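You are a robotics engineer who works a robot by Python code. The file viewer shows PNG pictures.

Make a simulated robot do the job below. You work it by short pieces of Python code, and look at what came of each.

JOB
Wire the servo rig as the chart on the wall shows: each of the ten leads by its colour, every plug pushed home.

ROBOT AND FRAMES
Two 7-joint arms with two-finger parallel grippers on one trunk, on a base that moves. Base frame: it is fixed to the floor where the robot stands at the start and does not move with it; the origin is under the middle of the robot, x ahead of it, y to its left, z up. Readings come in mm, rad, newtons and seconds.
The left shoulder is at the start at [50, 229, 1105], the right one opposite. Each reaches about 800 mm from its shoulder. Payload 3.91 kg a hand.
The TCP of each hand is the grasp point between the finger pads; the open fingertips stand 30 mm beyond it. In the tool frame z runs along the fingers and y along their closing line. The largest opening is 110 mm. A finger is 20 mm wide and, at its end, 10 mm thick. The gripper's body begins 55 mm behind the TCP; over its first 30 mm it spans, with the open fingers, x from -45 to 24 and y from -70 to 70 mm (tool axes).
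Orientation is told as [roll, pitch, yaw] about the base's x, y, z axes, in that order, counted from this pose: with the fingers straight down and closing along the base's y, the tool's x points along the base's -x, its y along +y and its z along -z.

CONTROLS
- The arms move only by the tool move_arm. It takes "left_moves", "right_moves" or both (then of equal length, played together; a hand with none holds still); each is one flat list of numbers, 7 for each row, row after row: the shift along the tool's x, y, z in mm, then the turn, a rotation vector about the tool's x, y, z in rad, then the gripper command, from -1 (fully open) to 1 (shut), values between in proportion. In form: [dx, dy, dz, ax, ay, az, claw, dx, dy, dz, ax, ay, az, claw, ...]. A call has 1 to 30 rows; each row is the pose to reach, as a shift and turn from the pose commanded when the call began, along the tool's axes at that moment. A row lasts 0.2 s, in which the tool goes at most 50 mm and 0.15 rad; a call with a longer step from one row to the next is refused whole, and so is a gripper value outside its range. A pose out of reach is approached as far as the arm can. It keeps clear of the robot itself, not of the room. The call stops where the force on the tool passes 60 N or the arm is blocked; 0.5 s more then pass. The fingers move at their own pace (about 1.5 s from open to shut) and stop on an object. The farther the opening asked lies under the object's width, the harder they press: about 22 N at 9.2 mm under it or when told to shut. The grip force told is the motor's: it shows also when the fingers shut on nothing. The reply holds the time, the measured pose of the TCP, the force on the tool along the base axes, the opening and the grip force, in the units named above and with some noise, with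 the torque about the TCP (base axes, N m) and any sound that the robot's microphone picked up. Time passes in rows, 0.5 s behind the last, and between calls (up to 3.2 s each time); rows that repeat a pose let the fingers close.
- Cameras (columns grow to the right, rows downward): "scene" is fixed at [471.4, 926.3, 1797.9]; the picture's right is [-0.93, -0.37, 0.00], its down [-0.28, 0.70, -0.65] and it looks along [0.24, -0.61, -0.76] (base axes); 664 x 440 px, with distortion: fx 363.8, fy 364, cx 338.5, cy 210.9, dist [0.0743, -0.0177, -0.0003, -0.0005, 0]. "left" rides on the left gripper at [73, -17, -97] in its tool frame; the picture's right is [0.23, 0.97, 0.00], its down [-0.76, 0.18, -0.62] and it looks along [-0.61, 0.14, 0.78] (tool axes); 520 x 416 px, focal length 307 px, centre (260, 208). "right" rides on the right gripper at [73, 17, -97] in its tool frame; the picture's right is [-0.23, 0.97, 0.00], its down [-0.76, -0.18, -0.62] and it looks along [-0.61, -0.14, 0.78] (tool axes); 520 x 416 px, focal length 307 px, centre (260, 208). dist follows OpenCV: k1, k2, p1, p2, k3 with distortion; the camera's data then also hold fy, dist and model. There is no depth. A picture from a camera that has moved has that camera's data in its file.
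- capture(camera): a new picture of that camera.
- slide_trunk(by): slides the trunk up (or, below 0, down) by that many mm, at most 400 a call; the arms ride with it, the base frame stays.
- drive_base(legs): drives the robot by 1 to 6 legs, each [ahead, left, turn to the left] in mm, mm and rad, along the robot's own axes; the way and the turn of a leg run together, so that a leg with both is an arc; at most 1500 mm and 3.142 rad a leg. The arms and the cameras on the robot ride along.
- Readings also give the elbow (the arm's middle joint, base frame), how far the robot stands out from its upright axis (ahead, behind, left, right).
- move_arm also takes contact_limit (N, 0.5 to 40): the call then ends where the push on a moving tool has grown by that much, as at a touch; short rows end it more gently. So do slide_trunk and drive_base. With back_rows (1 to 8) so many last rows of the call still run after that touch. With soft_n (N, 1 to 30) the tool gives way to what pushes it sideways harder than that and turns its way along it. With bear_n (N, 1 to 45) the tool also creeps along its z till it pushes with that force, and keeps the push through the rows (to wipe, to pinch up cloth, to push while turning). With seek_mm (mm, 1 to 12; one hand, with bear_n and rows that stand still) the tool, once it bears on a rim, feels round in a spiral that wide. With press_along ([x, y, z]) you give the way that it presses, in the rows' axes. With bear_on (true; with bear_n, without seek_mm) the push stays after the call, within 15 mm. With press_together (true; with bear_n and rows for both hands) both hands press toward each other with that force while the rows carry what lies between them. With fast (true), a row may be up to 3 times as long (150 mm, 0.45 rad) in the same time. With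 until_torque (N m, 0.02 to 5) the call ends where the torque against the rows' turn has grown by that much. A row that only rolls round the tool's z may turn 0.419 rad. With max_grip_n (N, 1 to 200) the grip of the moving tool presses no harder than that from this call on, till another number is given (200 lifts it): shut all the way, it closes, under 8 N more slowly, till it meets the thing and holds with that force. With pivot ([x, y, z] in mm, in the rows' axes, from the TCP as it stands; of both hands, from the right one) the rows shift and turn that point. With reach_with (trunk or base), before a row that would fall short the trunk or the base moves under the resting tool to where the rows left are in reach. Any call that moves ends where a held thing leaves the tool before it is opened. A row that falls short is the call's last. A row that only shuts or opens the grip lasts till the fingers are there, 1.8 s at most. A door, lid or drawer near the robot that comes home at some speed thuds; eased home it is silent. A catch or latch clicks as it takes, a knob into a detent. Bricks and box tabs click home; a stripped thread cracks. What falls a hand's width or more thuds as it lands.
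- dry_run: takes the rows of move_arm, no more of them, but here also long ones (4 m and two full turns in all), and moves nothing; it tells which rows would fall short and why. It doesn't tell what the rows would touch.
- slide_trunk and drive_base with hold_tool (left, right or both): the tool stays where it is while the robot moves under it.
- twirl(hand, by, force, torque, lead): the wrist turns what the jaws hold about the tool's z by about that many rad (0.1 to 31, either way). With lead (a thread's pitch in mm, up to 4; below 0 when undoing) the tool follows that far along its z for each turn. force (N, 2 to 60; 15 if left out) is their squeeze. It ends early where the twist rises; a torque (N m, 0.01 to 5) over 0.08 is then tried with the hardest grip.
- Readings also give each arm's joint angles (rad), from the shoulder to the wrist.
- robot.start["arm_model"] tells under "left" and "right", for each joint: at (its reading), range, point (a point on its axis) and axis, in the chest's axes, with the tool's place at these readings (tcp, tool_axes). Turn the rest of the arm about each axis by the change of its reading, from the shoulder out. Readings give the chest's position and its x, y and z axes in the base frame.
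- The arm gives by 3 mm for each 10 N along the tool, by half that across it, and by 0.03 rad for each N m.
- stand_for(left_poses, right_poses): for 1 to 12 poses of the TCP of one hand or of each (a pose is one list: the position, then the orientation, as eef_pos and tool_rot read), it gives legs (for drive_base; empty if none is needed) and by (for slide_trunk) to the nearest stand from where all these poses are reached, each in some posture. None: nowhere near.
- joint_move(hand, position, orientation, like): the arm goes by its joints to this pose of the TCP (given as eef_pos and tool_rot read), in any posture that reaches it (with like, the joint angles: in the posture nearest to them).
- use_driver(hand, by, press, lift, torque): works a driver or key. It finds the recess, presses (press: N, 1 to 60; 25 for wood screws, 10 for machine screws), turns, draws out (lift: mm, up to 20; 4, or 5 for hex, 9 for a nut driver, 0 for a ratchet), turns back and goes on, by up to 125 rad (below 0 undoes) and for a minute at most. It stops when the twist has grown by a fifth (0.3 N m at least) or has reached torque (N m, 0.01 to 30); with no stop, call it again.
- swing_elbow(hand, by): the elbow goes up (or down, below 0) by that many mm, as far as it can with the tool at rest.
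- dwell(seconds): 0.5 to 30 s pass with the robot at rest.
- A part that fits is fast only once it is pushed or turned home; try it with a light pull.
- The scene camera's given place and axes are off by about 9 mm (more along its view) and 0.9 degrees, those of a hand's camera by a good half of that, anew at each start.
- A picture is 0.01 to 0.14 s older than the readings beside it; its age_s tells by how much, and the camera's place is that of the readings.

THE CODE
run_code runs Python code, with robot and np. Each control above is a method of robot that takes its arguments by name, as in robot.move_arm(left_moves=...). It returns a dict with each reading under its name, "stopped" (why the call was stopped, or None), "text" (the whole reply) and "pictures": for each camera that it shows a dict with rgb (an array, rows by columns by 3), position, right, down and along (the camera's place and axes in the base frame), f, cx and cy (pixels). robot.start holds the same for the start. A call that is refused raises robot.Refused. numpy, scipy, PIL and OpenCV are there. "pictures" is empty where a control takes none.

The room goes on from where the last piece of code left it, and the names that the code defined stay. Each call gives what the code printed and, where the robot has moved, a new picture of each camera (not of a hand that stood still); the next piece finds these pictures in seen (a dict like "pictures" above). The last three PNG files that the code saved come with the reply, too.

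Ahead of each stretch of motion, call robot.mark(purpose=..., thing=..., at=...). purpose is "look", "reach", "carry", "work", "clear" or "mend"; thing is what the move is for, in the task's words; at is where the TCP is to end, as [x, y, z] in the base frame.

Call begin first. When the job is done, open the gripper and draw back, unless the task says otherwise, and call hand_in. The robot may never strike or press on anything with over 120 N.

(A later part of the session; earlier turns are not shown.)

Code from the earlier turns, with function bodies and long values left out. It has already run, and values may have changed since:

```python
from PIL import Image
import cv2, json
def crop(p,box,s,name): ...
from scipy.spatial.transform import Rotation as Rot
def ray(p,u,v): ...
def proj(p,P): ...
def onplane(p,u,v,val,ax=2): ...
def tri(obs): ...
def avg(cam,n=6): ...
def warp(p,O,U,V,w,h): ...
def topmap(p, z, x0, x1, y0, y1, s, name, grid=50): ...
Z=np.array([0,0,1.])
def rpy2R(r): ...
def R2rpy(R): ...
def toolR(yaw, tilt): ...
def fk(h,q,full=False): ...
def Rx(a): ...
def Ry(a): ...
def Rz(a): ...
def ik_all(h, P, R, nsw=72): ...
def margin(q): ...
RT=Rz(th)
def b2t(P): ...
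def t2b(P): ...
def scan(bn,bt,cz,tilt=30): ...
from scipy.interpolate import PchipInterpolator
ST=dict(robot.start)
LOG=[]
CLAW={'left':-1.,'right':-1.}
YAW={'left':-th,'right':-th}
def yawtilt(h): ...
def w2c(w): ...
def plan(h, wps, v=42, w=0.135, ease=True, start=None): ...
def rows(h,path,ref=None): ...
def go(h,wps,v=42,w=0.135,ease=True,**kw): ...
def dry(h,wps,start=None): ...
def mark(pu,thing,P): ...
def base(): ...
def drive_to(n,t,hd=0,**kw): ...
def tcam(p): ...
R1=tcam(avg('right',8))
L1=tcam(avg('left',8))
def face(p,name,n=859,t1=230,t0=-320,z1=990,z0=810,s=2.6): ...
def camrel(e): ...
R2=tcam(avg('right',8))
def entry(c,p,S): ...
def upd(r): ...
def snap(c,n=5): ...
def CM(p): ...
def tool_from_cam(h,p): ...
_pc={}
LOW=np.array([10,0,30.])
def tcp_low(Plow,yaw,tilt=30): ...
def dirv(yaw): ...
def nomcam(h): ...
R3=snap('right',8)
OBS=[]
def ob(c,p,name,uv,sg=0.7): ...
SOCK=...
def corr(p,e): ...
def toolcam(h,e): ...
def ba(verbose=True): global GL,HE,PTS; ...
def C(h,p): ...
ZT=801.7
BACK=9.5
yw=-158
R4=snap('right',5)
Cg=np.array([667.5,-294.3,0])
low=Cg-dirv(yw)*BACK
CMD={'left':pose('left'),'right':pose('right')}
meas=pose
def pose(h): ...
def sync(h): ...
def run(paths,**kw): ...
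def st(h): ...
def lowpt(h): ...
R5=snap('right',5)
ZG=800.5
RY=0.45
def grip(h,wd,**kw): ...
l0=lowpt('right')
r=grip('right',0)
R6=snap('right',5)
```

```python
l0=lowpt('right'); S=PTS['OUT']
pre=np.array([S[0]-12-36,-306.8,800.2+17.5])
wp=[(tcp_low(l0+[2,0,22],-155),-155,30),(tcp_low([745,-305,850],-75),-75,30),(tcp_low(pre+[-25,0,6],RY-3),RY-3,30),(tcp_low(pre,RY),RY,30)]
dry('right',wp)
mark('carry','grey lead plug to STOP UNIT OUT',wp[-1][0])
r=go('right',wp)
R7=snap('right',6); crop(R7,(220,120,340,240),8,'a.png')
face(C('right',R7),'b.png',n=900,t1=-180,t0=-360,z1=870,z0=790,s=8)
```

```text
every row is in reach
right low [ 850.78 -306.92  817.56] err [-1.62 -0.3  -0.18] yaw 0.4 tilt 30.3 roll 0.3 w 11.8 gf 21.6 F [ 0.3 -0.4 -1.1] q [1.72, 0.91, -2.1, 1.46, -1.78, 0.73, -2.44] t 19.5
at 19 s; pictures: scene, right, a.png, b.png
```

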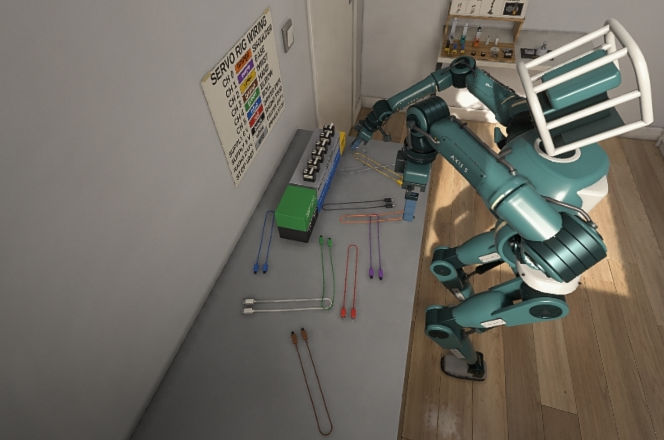

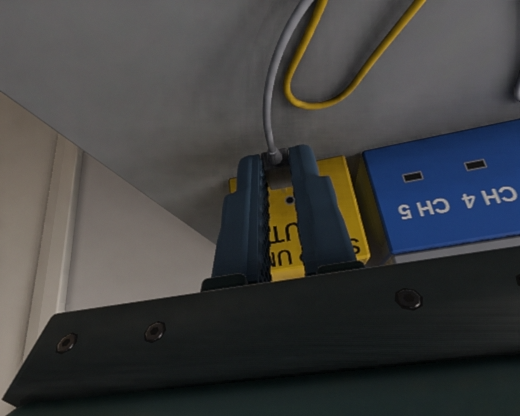

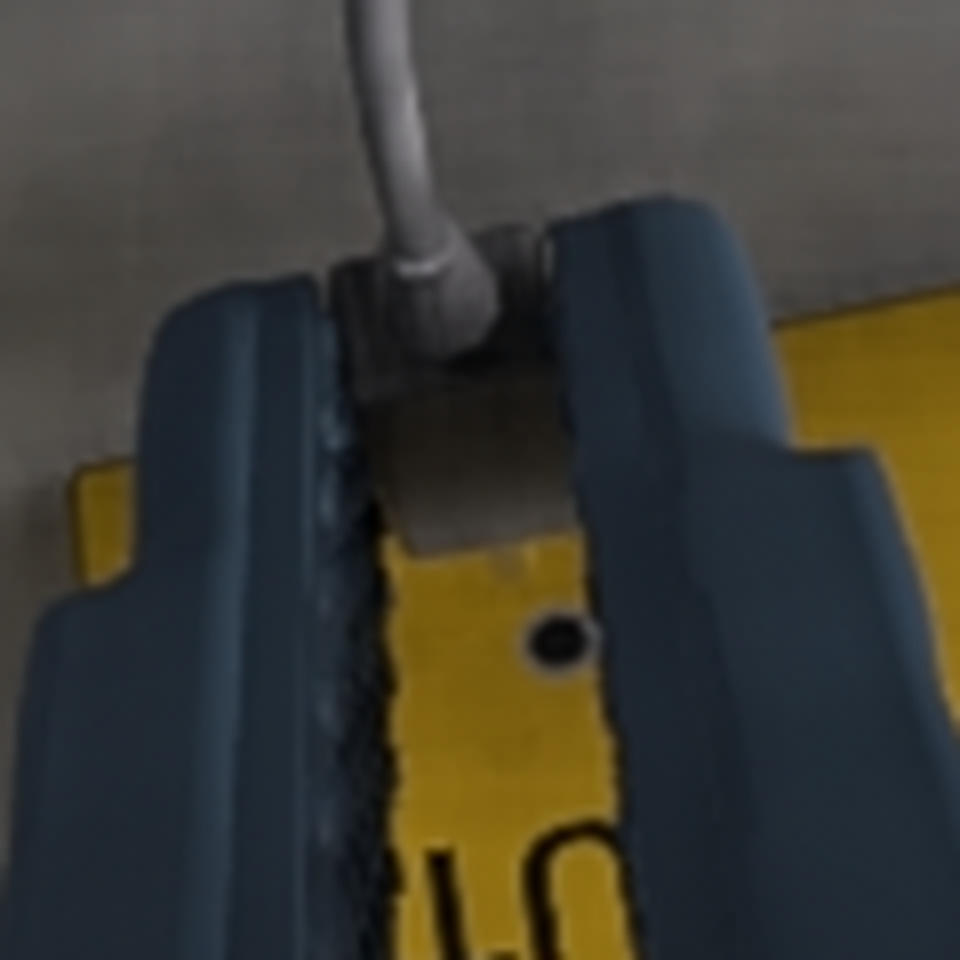

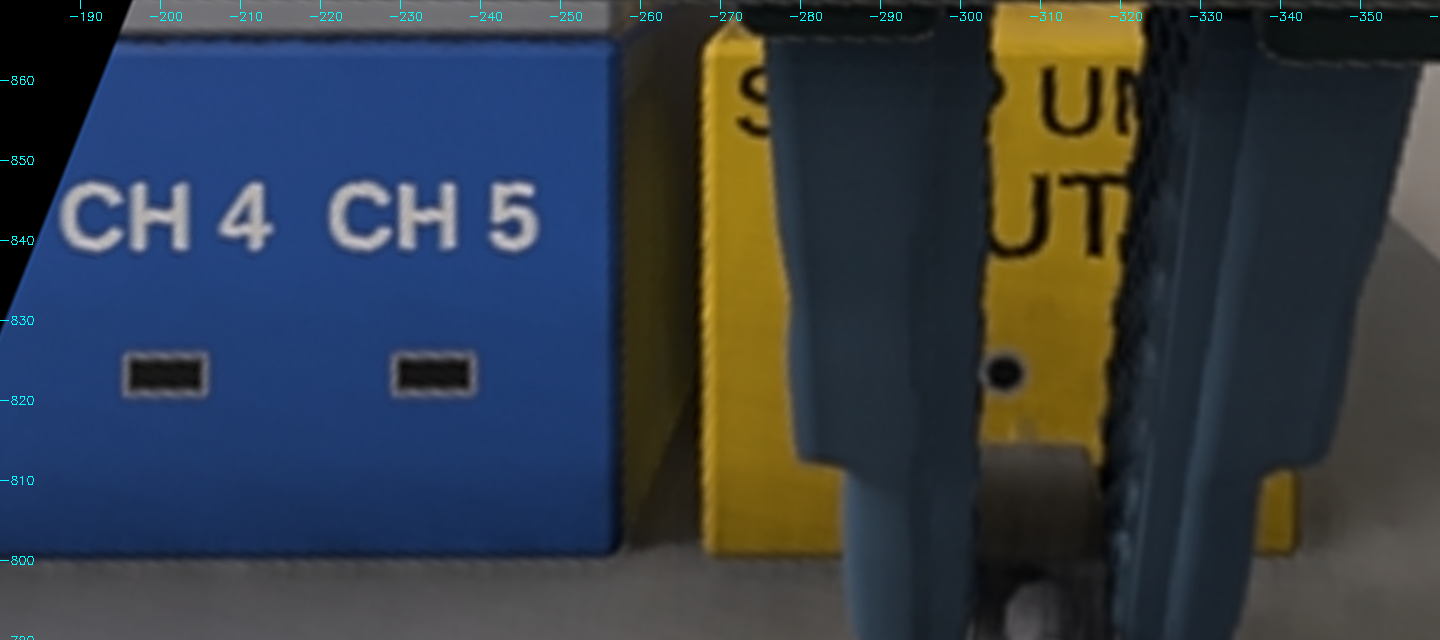

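```python
from scipy import ndimage as ndi
SZ={n:(9.0,4.0) for n in SOCK}
for n in ('OUT','STOP'): SZ[n]=(4.3,4.3)
for n in ('V5','V6','PWR','RPWR'): SZ[n]=(6.2,6.2)
for n in ('DATA','RDATA'): SZ[n]=(13,5.3)
def find_sock(h,p,n,rad=3.5,s=8):
    q=C(h,p); P=PTS[n]; W_,H_=13,10
    uv=proj(q,P)[0]
    if not(8<uv[0]<512 and 8<uv[1]<400) or (P-q['position'])@q['along']<0: return None
    O=P+np.array([-GL[2]/1000*-W_,W_,H_]); U=np.array([-GL[2]/1000,-1,0])/s
    im=warp(q,O,U,[0,0,-1/s],2*W_*s+1,2*H_*s+1); g=im.astype(np.float32).mean(2)
    a,b=SZ[n]; m=1.7; hw,hh=int((a/2+m)*s),int((b/2+m)*s)
    x,y=np.meshgrid(np.arange(-hw,hw+1)/s,np.arange(-hh,hh+1)/s)
    d=np.hypot(x,y)-a/2 if a==b else np.maximum(abs(x)-a/2,abs(y)-b/2)
    best=None; dist=np.linalg.norm(P-q['position']); sg=0.55*dist/307*s
    for bg in (0.1,0.4,0.7,1.0):
        t=np.where(d<0,0,np.where(d<0.9,1,bg)).astype(np.float32); t=cv2.GaussianBlur(t,(0,0),sg)
        c=cv2.matchTemplate(g,t,cv2.TM_CCOEFF_NORMED); cy,cx=np.array(c.shape)//2
        yy,xx=np.mgrid[:c.shape[0],:c.shape[1]]; c[np.hypot(xx-cx,yy-cy)>rad*s]=-1
        i,j=np.unravel_index(c.argmax(),c.shape)
        if best is None or c[i,j]>best[0]: best=(c[i,j],j-cx,i-cy)
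    sc_,dx,dy=best; Q=P+U*dx+np.array([0,0,-1/s])*dy
    vis=im.copy(); cv2.drawMarker(vis,(W_*s+int(dx),H_*s+int(dy)),(255,0,0),0,14,1); cv2.putText(vis,'%s %.2f'%(n,sc_),(2,12),0,.45,(0,255,255),1)
    return Q,float(sc_),proj(q,Q)[0],vis
def sheet(ims,name,nc=7):
    ims=ims+[np.zeros_like(ims[0])]*(-len(ims)%nc)
    Image.fromarray(np.vstack([np.hstack(ims[i:i+nc]) for i in range(0,len(ims),nc)])).save(name)
def addsocks(h,p,names=None,thr=.85,sg=.25,out=None):
    global OBS
    res={}
    for n in names or SOCK:
        f=find_sock(h,p,n)
        if f is None: continue
        if out is not None and f[1]>.6: out.append(f[3])
        if f[1]>thr:
            OBS=[o for o in OBS if not(o[1] is p and o[2]==n)]; ob(h,p,n,f[2],sg); res[n]=f[0]
    return res
ims=[]
for h,p,nm in (('right',R1,SOCK),('right',R2,['RDATA','BASE','SHOULDER','ELBOW','WRIST','ROLL','HAND','CH2','CH3','CH4','CH5','OUT']),('left',L1,['RPWR','RDATA','V5','V6']),('right',R7,['OUT','CH4','CH5'])):
    addsocks(h,p,nm,thr=.8,out=ims,sg=.3 if p is not R7 else .2)
sheet(ims,'a.png')
# top-face corners of the plugs seen from three heights
ims=[topmap(C('right',p),810.5,600,690,-310,-140,8,'t.png',grid=10) for p in (R3,R4,R5)]
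Image.fromarray(np.vstack(ims[:2])).save('b.png'); Image.fromarray(ims[2]).save('c.png')
s=ba()
```

```text
left [ 0.33  3.02  4.48 -0.52 -9.75 -4.64] +- [0.31 0.43 0.5  1.31 1.34 1.61]
right [-7.68 -0.74 -2.88  4.12 -5.49  1.3 ] +- [0.2  0.28 0.23 0.53 0.75 0.61]
scene [ -1.74  -1.23   3.93   0.53 -21.14   5.72] +- [5.32 4.85 3.57 3.83 4.15 3.36]
g [806.67 895.95  -5.63 889.4  824.51   9.41  29.71   1.22] +- [0.59 0.49 1.33 0.32 0.32 0.14 0.5  0.18] rms 0.5804703233588431
at 19 s; pictures: t.png, b.png, c.png
```

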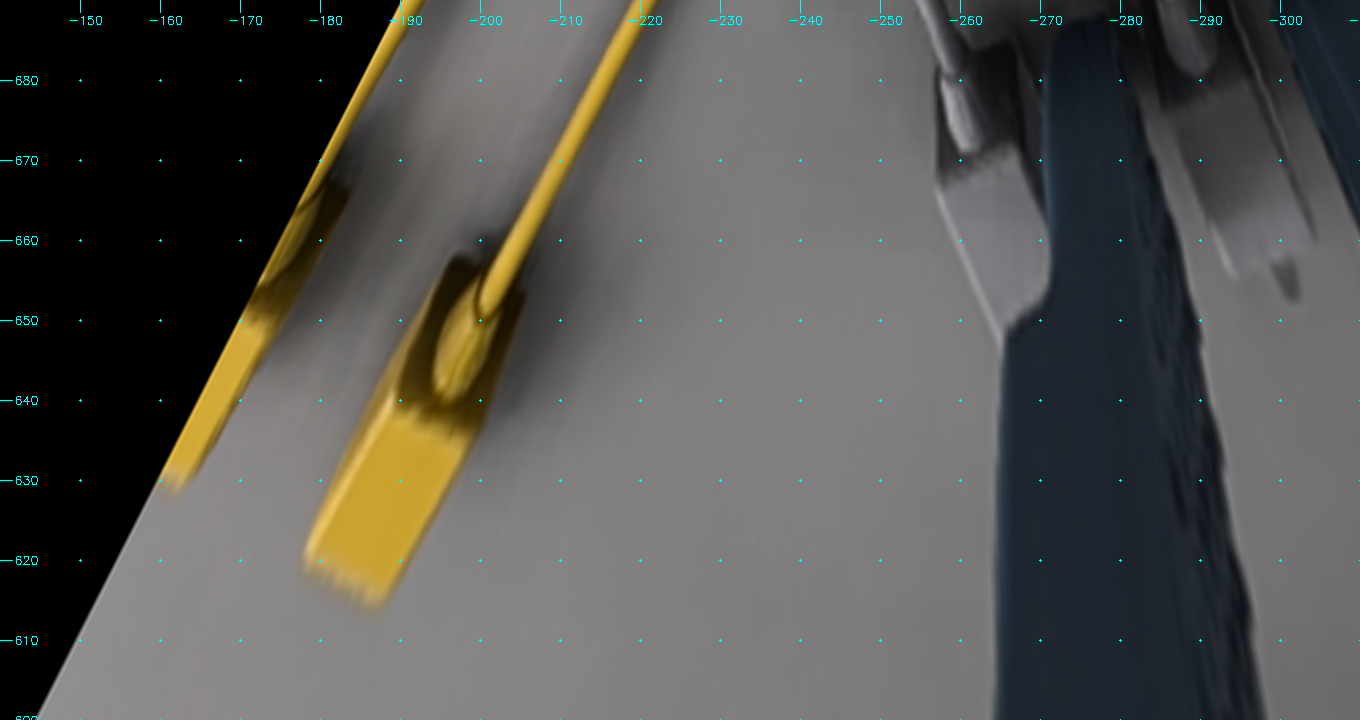

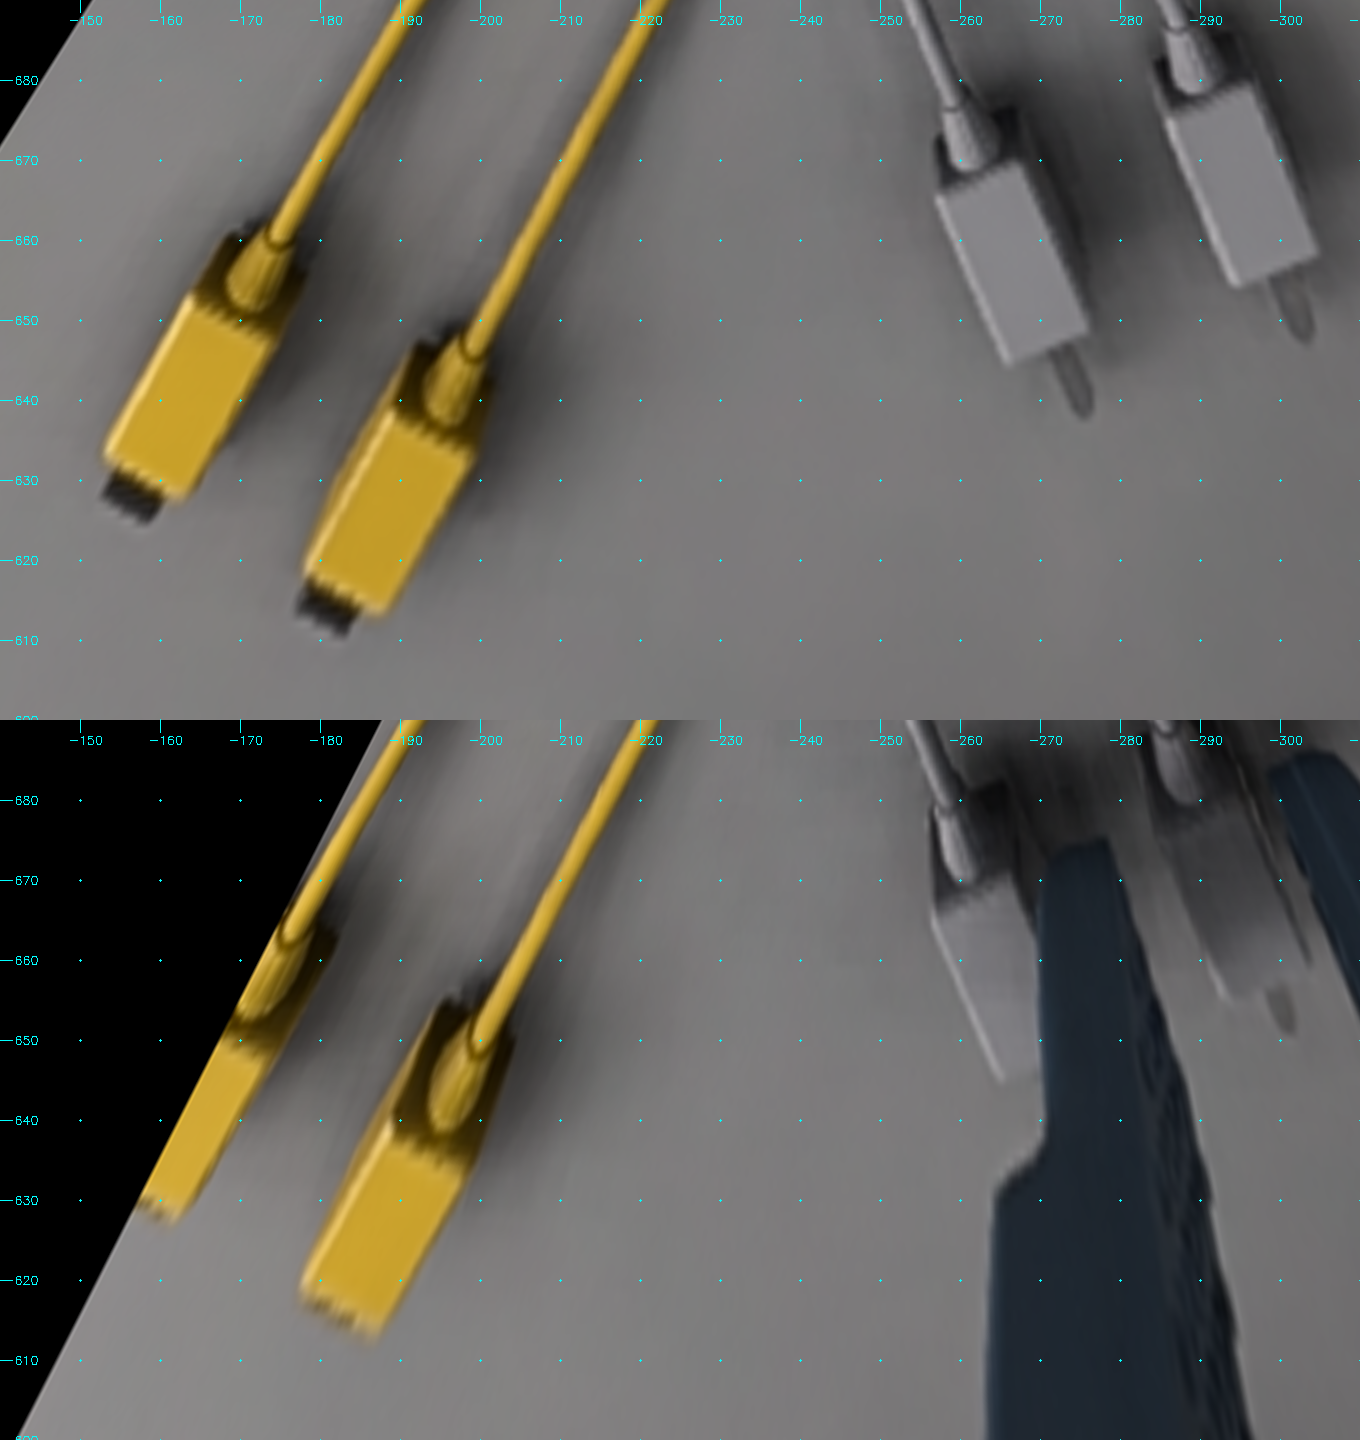

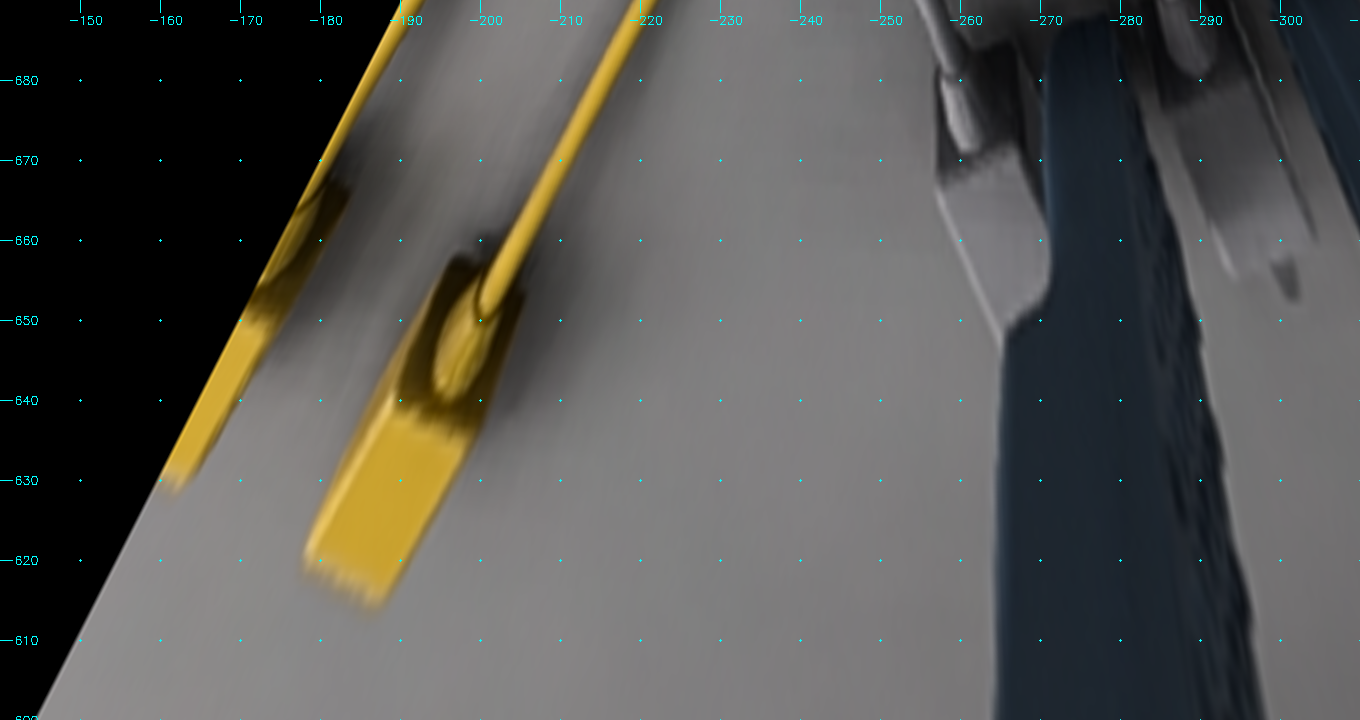

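```python
def toolpt(h,u,v,hgt):
    # point on the ray of pixel u,v at height hgt over the low corner; returns (ahead of low corner, left, height)
    q=toolcam(h,HE[h]); o,d=ray(q,u,v); R=toolR(0,np.radians(30)); o=R@(o-LOW); d=R@d
    return o+d*(hgt-o[2])/d[2]
def cr(x,y,x0=220,y0=120,s=8): return x0+x/s-.44,y0+y/s-.44
print('cam',toolR(0,np.radians(30))@(toolcam('right',HE['right'])['position']-LOW))
print('rear bottom',toolpt('right',*cr(330,268),1.6),toolpt('right',*cr(535,222),1.6))
print('front top',toolpt('right',*cr(405,558),10.2),toolpt('right',*cr(590,528),10.2))
print('tip',toolpt('right',*cr(508,566),6), 'ring',toolpt('right',*cr(420,250),6))
for n in ('OUT','CH5','CH4','STOP'): print(n,PTS[n], find_sock('right',R7,n)[:2] if n!='STOP' else '')
print(lowpt('right'))
face(C('right',R7),'b.png',n=897.5,t1=-220,t0=-350,z1=850,z0=790,s=10)
```

```text
cam [-122.22    9.96   78.37]
rear bottom [-1.74 -5.72  1.6 ] [-1.98  6.29  1.6 ]
front top [20.09 -6.26 10.2 ] [20.95  5.7  10.2 ]
tip [33.28 -0.71  6.  ] ring [-8.53  0.15  6.  ]
OUT [ 897.67 -305.68  824.45] (array([ 897.67, -305.68,  824.32]), 0.8334177732467651)
CH5 [ 897.28 -235.15  824.54] (array([ 897.28, -235.15,  824.54]), 0.9742091298103333)
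CH4 [ 897.09 -202.25  824.56] (array([ 897.09, -202.25,  824.56]), 0.9766572713851929)
STOP [896.16 -37.28 824.51] 
[ 850.78 -306.92  817.56]
at 19 s; pictures: b.png
```

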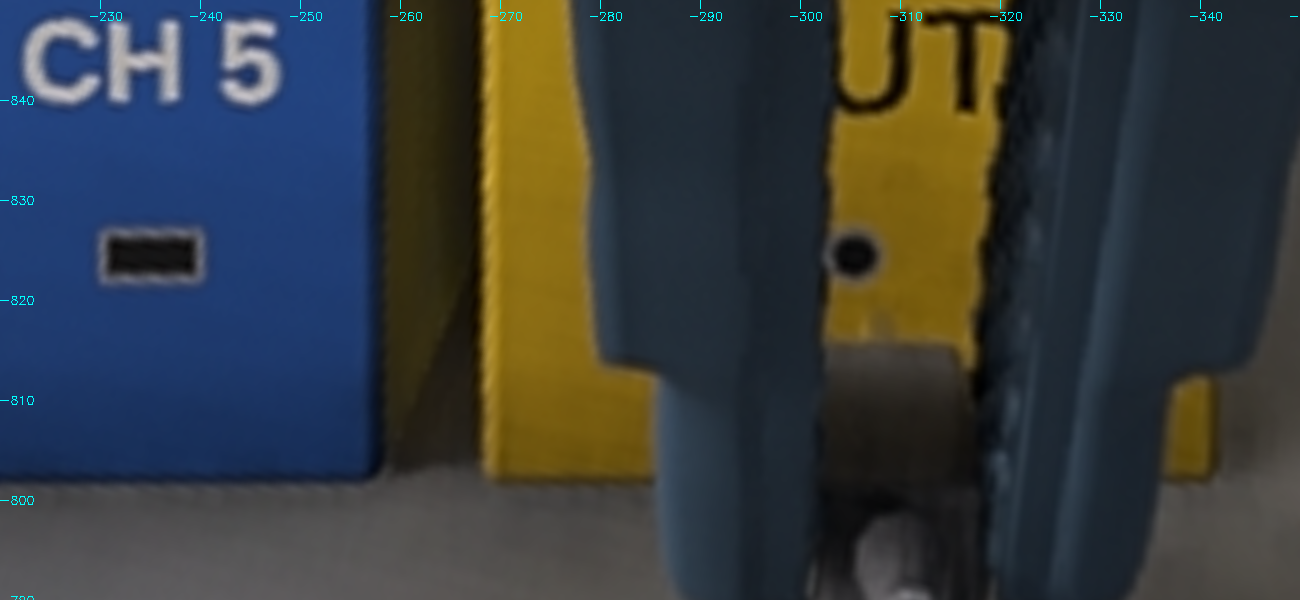

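```python
yw=1.3
a=np.array([860.5,-305.85,818.25]); b=a+dirv(0.35)*18.5
mark('work','grey lead plug into STOP UNIT OUT',tcp_low(b,yw))
p1,_=plan('right',[(tcp_low(a,yw),yw,30)],v=4,ease=False)
p2,_=plan('right',[(tcp_low(b,yw),yw,30)],v=2,ease=False,start=(tcp_low(a,yw),yw,30,0))
r=run({'right':p1+p2},contact_limit=10); st('right'); print(ST['right_moment'])
R8=snap('right',6); crop(R8,(220,120,340,240),8,'a.png')
```

```text
>> ['heard: snap']
right low [ 875.55 -304.92  818.  ] err [-3.41  0.89 -0.24] yaw 1.0 tilt 29.9 roll -0.1 w 11.7 gf 21.8 F [-5.1  1.6  1.8] q [1.69, 0.84, -2.07, 1.33, -1.7, 0.73, -2.54] t 22.5
[0.0, 0.15, 0.04]
at 22 s; pictures: scene, right, a.png
```

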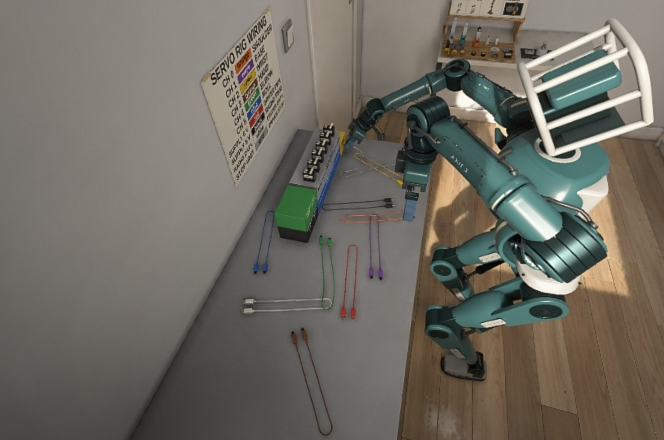

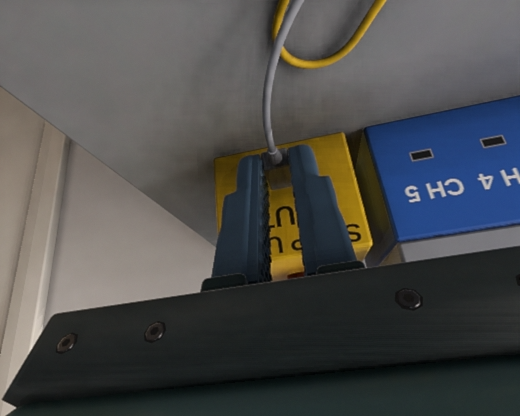

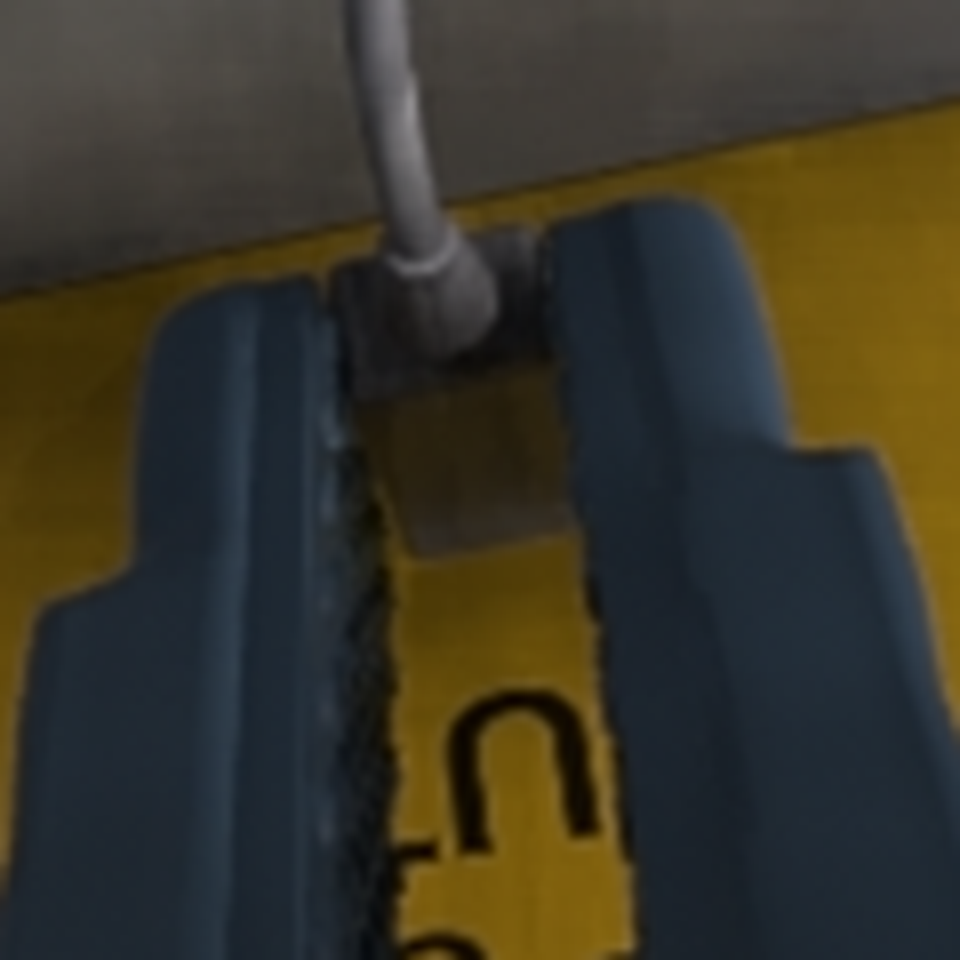

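```python
def shift(h,d,n=1,wd=None,**kw):
    P,R=CMD[h]; c=CLAW[h] if wd is None else w2c(wd)
    r=run({h:[(P+np.array(d,float)*(i+1)/n,R,c) for i in range(n)]},**kw); st(h); return r
r=shift('right',[2.5,0.5,0])
r=shift('right',[-8.5,0,0],2)
R9=snap('right',4); crop(R9,(220,120,340,240),8,'a.png')
```

```text
right low [ 875.97 -304.62  818.97] err [-5.48  0.73  0.73] yaw 0.9 tilt 29.9 roll -0.1 w 11.7 gf 22.0 F [-7.3  0.4  0.4] q [1.68, 0.83, -2.07, 1.32, -1.69, 0.74, -2.54] t 22.9
right low [ 874.57 -305.34  819.07] err [1.18 0.01 0.73] yaw 1.0 tilt 30.7 roll -0.2 w 11.7 gf 21.3 F [ 6.1  0.6 -0.9] q [1.69, 0.85, -2.07, 1.35, -1.73, 0.72, -2.51] t 23.7
at 24 s; pictures: scene, a.png
```

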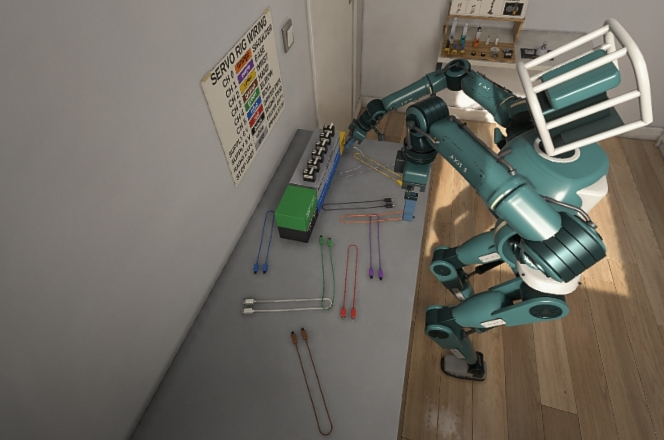

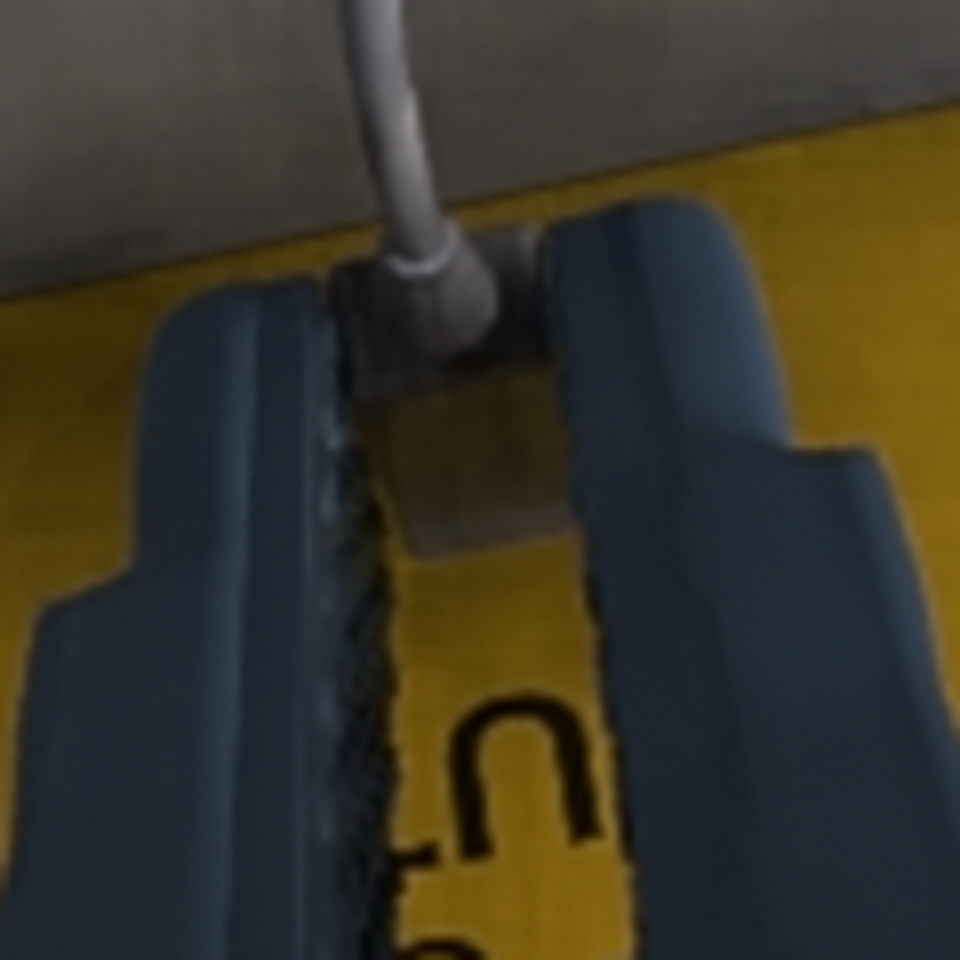

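```python
mark('clear','grey lead plug',CMD['right'][0])
r=shift('right',[4.5,0,0],1)
r=grip('right',19); st('right')
l0=lowpt('right'); yw=-158; Cg=np.array([657.5,-266,0]); low=Cg-dirv(yw)*BACK
wp=[(tcp_low(l0+[-6,0,22],1),1,30),(tcp_low([790,-290,865],-50),-50,30),(tcp_low(low+Z*840,yw),yw,30,20)]
mark('reach','grey lead, second plug',wp[-1][0])
r=go('right',wp)
R10=snap('right',6); topmap(C('right',R10),810.5,600,720,-330,-170,8,'b.png',grid=10)
```

```text
right low [ 873.36 -305.12  818.19] err [-4.28  0.25 -0.09] yaw 0.9 tilt 30.2 roll -0.2 w 11.7 gf 21.8 F [-1.3 -0.3  1.2] q [1.69, 0.84, -2.07, 1.34, -1.71, 0.73, -2.52] t 24.1
right low [ 875.51 -306.54  818.37] err [-2.17 -1.15  0.08] yaw 0.9 tilt 30.3 roll -0.2 w 18.8 gf 0.0 F [ 0.2 -0.   0.1] q [1.69, 0.84, -2.07, 1.33, -1.7, 0.73, -2.53] t 24.7
right low [ 666.62 -262.7   838.86] err [ 0.15 -0.2  -1.12] yaw -158.3 tilt 29.8 roll 0.3 w 18.8 gf 0.0 F [-0.   0.6 -0.1] q [1.7, 0.77, -2.0, 1.5, -1.29, 1.74, 0.3] t 29.8
at 30 s; pictures: scene, right, b.png
```

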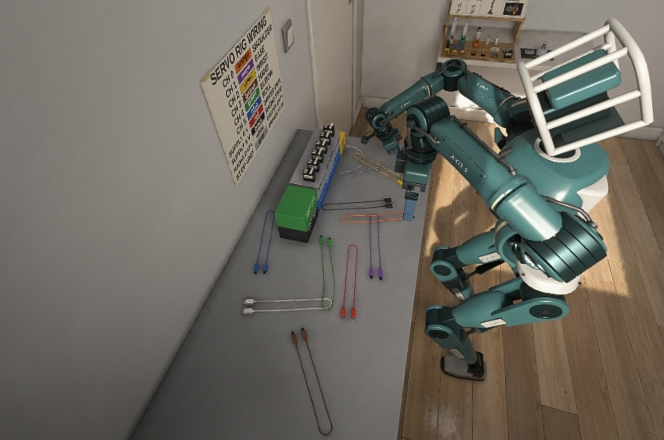

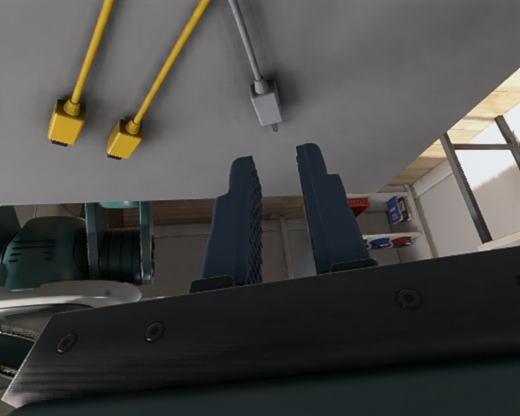

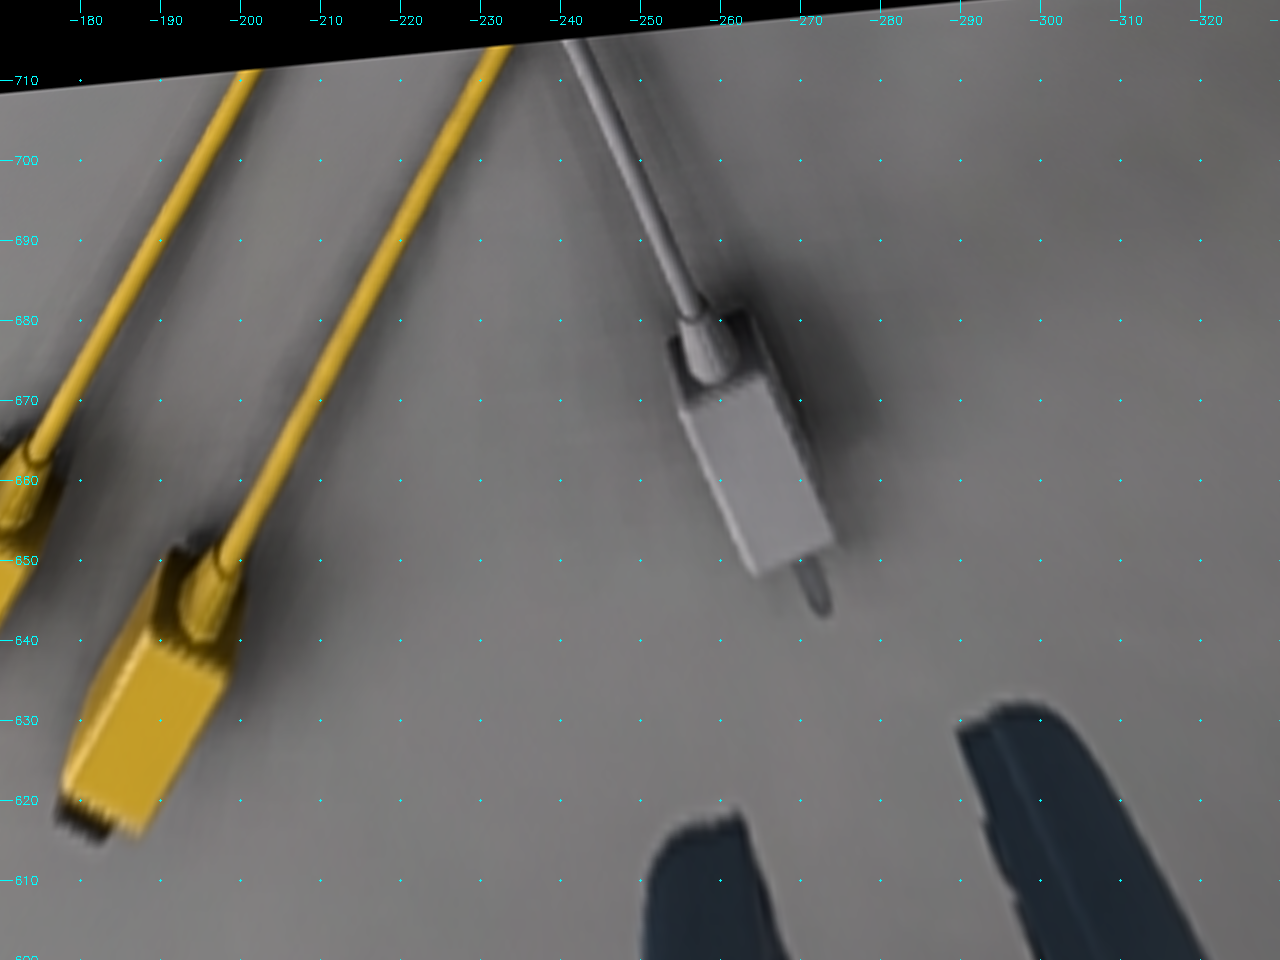

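```python
ZTOP=810.6
def fitplug(h,p,c,yaw,rad=7,dy=14,L=22,W=12,z=None,name='a.png',ext=45):
    z=ZTOP if z is None else z; q=C(h,p); s=6; R_=ext
    im=warp(q,[c[0]+R_,c[1]+R_,z],[0,-1/s,0],[-1/s,0,0],2*R_*s,2*R_*s)
    g=cv2.GaussianBlur(np.log(im.astype(np.float32)+25),(0,0),1.3)
    def px(P): return np.stack([(c[1]+R_-P[...,1])*s,(c[0]+R_-P[...,0])*s],-1)
    u=np.linspace(-.42,.42,16); v=np.linspace(-.38,.38,9)
    E=[(np.c_[u*L,0*u+W/2],[0,1]),(np.c_[u*L,0*u-W/2],[0,-1]),(np.c_[0*v+L/2,v*W],[1,0]),(np.c_[0*v-L/2,v*W],[-1,0])]
    def score(X):
        X=np.atleast_2d(X); a=np.radians(X[:,2]); A=np.stack([np.cos(a),np.sin(a)],-1)[:,None]; B=np.stack([-np.sin(a),np.cos(a)],-1)[:,None]; t=0
        for e,n in E:
            val=[]
            for k in (-.7,.7):
                ee=e+k*np.array(n); P=X[:,None,:2]+ee[None,:,:1]*A+ee[None,:,1:]*B; uv=px(P).astype(np.float32)
                val.append(cv2.remap(g,uv[...,0],uv[...,1],cv2.INTER_LINEAR,borderMode=cv2.BORDER_REPLICATE))
            t=t+np.sqrt(np.linalg.norm((val[0]-val[1]).mean(1),axis=1))
        return t
    def grid(x,r,d,n,m):
        G=np.stack(np.meshgrid(x[0]+np.linspace(-r,r,n),x[1]+np.linspace(-r,r,n),x[2]+np.linspace(-d,d,m)),-1).reshape(-1,3)
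        sc_=np.concatenate([score(G[i:i+20000]) for i in range(0,len(G),20000)]); return G[sc_.argmax()],sc_.max()
    x,_=grid([c[0],c[1],yaw],rad,dy,int(rad*4)+1,int(dy/1.25)+1); x,sc_=grid(x,.6,2.5,13,21)
    A=dirv(x[2])[:2];B=dirv(x[2]+90)[:2]; cs=np.array([x[:2]+A*L/2*i+B*W/2*j for i,j in ((1,1),(1,-1),(-1,-1),(-1,1))])
    vis=im.copy()
    for k in px(cs): cv2.drawMarker(vis,tuple(int(round(t)) for t in k),(255,0,255),0,9,1)
    cv2.arrowedLine(vis,tuple(int(t) for t in px(x[:2])),tuple(int(t) for t in px(x[:2]+A*8)),(255,0,255),1)
    for k in range(-40,41,10):
        cv2.putText(vis,str(int(round(c[1],-1)+k)),(int(px(np.array([0,round(c[1],-1)+k]))[0])-14,12),0,.35,(0,255,255),1)
        cv2.putText(vis,str(int(round(c[0],-1)+k)),(0,int(px(np.array([round(c[0],-1)+k,0]))[1])+4),0,.35,(0,255,255),1)
    if name: Image.fromarray(vis).save(name)
    print('plug',x,'score %.2f'%sc_); return x
xg=fitplug('right',R10,[659,-265],-158)
print(fitplug('right',R10,[627,-188],153,name='b.png'),fitplug('right',R3,[627,-188],153,name=None),fitplug('right',R3,[640,-163],153,name=None))
```

```text
plug [ 660.5  -264.6  -156.23] score 2.98
plug [ 628.3  -187.6   150.18] score 3.36
plug [ 626.   -188.2   150.68] score 3.24
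plug [ 640.2  -163.1   150.68] score 3.51
[ 628.3  -187.6   150.18] [ 626.   -188.2   150.68] [ 640.2  -163.1   150.68]
at 30 s; pictures: a.png, b.png
```

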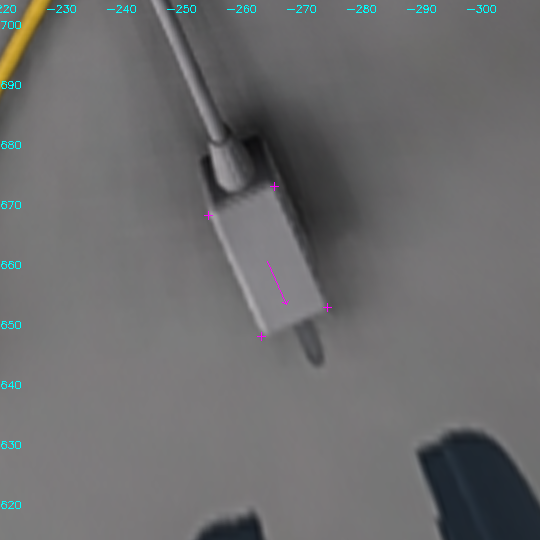

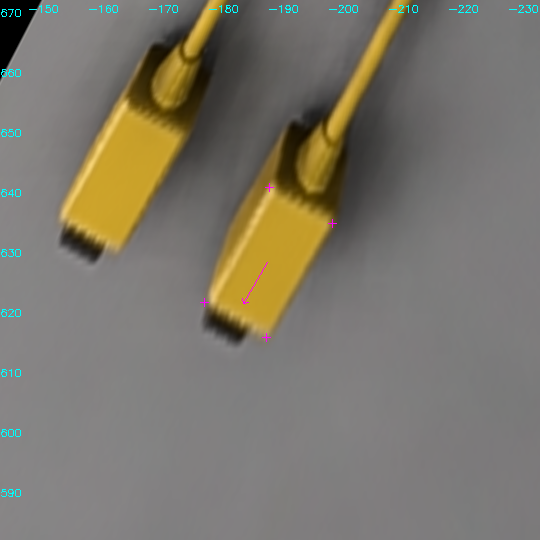

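```python
for i in range(3):
    c=robot.capture(camera='right'); p=c['pictures']['right']; print(RT.T@p['position'],p['age_s'],c['text'],c['taken'])
print(R10['position'],R10['age_s'])
print([ (l['time_s']) for l in LOG])
R11=snap('right',6)
xg=fitplug('right',R11,[659,-265],-158,name=None); fitplug('right',R11,[627,-188],153,name=None)
_pc.clear(); st('right')
```

```text
[ 781.89 -234.66  918.3 ] 0.035 taken 
[ 781.89 -234.66  918.3 ] 0.035 taken 
[ 781.89 -234.66  918.3 ] 0.035 taken 
[ 781.89 -234.66  918.3 ] 0.035
[2.1, 4.7, 9.9, 11.3, 13.1, 13.8, 14.3, 14.6, 19.5, 22.5, 22.9, 23.7, 24.1, 24.7, 29.8]
plug [ 660.5  -264.6  -155.98] score 2.98
plug [ 628.3  -187.6   150.18] score 3.35
right low [ 666.62 -262.7   838.86] err [ 0.15 -0.2  -1.12] yaw -158.3 tilt 29.8 roll 0.3 w 18.8 gf 0.0 F [-0.   0.6 -0.1] q [1.7, 0.77, -2.0, 1.5, -1.29, 1.74, 0.3] t 29.8
at 30 s; pictures: none, as the robot has not moved
```

```python
def plan(h,wps,v=42,w=0.135,ease=True,start=None,tail=(.7,.38,.14,.03)):
    if start is None:
        P0,R0=pose(h); y0,t0=yawtilt(h); c=CLAW[h]
    else:
        P0,y0,t0,c=np.array(start[0],float),np.radians(start[1]),np.radians(start[2]),w2c(start[3]); R0=toolR(y0,t0)
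    X=[np.r_[P0,y0,t0,c]]
    for wp in wps:
        if len(wp)>3 and wp[3] is not None: c=w2c(wp[3])
        X.append(np.r_[wp[0],np.radians(wp[1]),np.radians(wp[2]),c])
    X=np.array(X,float); d=np.diff(X,axis=0)
    seg=np.maximum(np.maximum(np.linalg.norm(d[:,:3],axis=1)/v,np.hypot(d[:,3],d[:,4])/w),1e-3)
    s=np.r_[0,np.cumsum(seg)]
    f=PchipInterpolator(s,X) if len(X)>2 else (lambda u: X[0]+np.outer(u/s[-1],X[1]-X[0]))
    u=np.linspace(0,s[-1],600); Y=f(u); dd=np.diff(Y,axis=0)
    c_=np.r_[0,np.cumsum(np.maximum(np.linalg.norm(dd[:,:3],axis=1)/v,np.hypot(dd[:,3],dd[:,4])/w)+1e-9)]
    tot=c_[-1]
    if ease: sp=np.r_[.5,np.ones(max(0,int(np.ceil(tot-.5-sum(tail))))),tail]
    else: sp=np.ones(max(1,int(np.ceil(tot))))
    n=len(sp); cu=np.cumsum(sp)/sp.sum()*tot; Y=f(np.interp(cu,c_,u))
    res=Rot.from_matrix(toolR(y0,t0).T@R0).as_rotvec()
    return [(y[:3],toolR(y[3],y[4])@Rot.from_rotvec(res*(1-(i+1)/n)).as_matrix(),float(np.clip(y[5],-1,1))) for i,y in enumerate(Y)], Y[-1][3]
GR={}; ZGR={'right':800.6,'left':800.6}
def pick(h,x,thing,wd=20,back=BACK,zg=None,roll=0):
    low=np.array([x[0],x[1],0])-dirv(x[2])*back; zg=zg or ZGR[h]
    mark('reach',thing,tcp_low(low+Z*zg,x[2]))
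    go(h,[(tcp_low(low+Z*(zg+14),x[2]),x[2],30,wd),(tcp_low(low+Z*zg,x[2]),x[2],30,wd)],v=16,w=.1)
    grip(h,0); st(h); GR[h]=dict(z=lowpt(h)[2],w=ST[h+'_gripper_width'],pic=snap(h,4))
    return ST[h+'_gripper_width']>8
def sockN(n): return PTS[n][0]
def carry(h,n,thing,via=(),gap=12,nose=14,yaw=.3,lift=24,zc=850):
    l0=lowpt(h); y0=np.degrees(YAW[h]); S=PTS[n]
    pre=np.array([S[0]-gap-20.5-nose,S[1]-.2,S[2]-(806.45-GR[h]['z'])])
    wp=[(tcp_low(l0+[0,0,lift],y0+np.clip(yaw-y0,-4,4)),y0+np.clip(yaw-y0,-4,4),30)]+[(tcp_low(P,y),y,30) for P,y in via]+[(tcp_low(pre+[-28,0,8],yaw+np.clip(y0-yaw,-5,5)),yaw+np.clip(y0-yaw,-5,5),30),(tcp_low(pre,yaw),yaw,30)]
    mark('carry',thing,wp[-1][0]); return go(h,wp)
def hview(h,p,name='a.png',s=5):
    # upright view of fingers, plug and socket
    q=C(h,p); P,R=tool_from_cam(h,p); l=P+R@LOW
    im=warp(q,[l[0]+22,l[1]+45,l[2]+48],[0,-1/s/1.4,0],[0,0,-1/s/1.4],int(90*s*1.4),int(68*s*1.4))
    im=(255*(im/255.)**.65).astype(np.uint8); Image.fromarray(im).save(name)
if pick('right',[658.3,-265.3,-157],'grey lead, second plug'):
    carry('right','STOP','grey lead plug to DRIVER STOP',via=[([740,-170,850],-75)])
    R12=snap('right',6); hview('right',R12)
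    print(addsocks('right',R12,['PWR','DATA','STOP','CH0','CH1','CH2'],sg=.2,thr=.8))
```

```text
right low [ 665.43 -261.36  799.82] err [-1.68  0.25 -0.77] yaw -157.2 tilt 29.9 roll 0.1 w 18.8 gf 0.1 F [-0.7 -0.   0.4] q [1.62, 0.74, -2.01, 1.47, -1.34, 1.67, 0.28] t 31.1
right low [ 665.43 -261.38  799.81] err [-1.68  0.23 -0.78] yaw -157.2 tilt 29.9 roll 0.1 w 11.9 gf 22.3 F [ 0.2 -0.1 -0.7] q [1.62, 0.74, -2.01, 1.47, -1.34, 1.67, 0.28] t 31.9
right low [848.49 -37.79 818.59] err [-1.26 -0.08  0.7 ] yaw -0.1 tilt 30.2 roll -0.3 w 12.0 gf 21.9 F [ 0.4  1.  -0.5] q [1.67, 0.31, -2.03, 1.42, -1.96, 0.96, -1.81] t 37.0
{'PWR': array([895.79,  29.41, 824.51]), 'DATA': array([895.97,  -3.6 , 824.51]), 'STOP': array([896.16, -36.91, 824.51]), 'CH1': array([ 896.53, -102.91,  824.5 ]), 'CH2': array([ 896.72, -136.05,  824.51])}
at 37 s; pictures: scene, right, a.png
```

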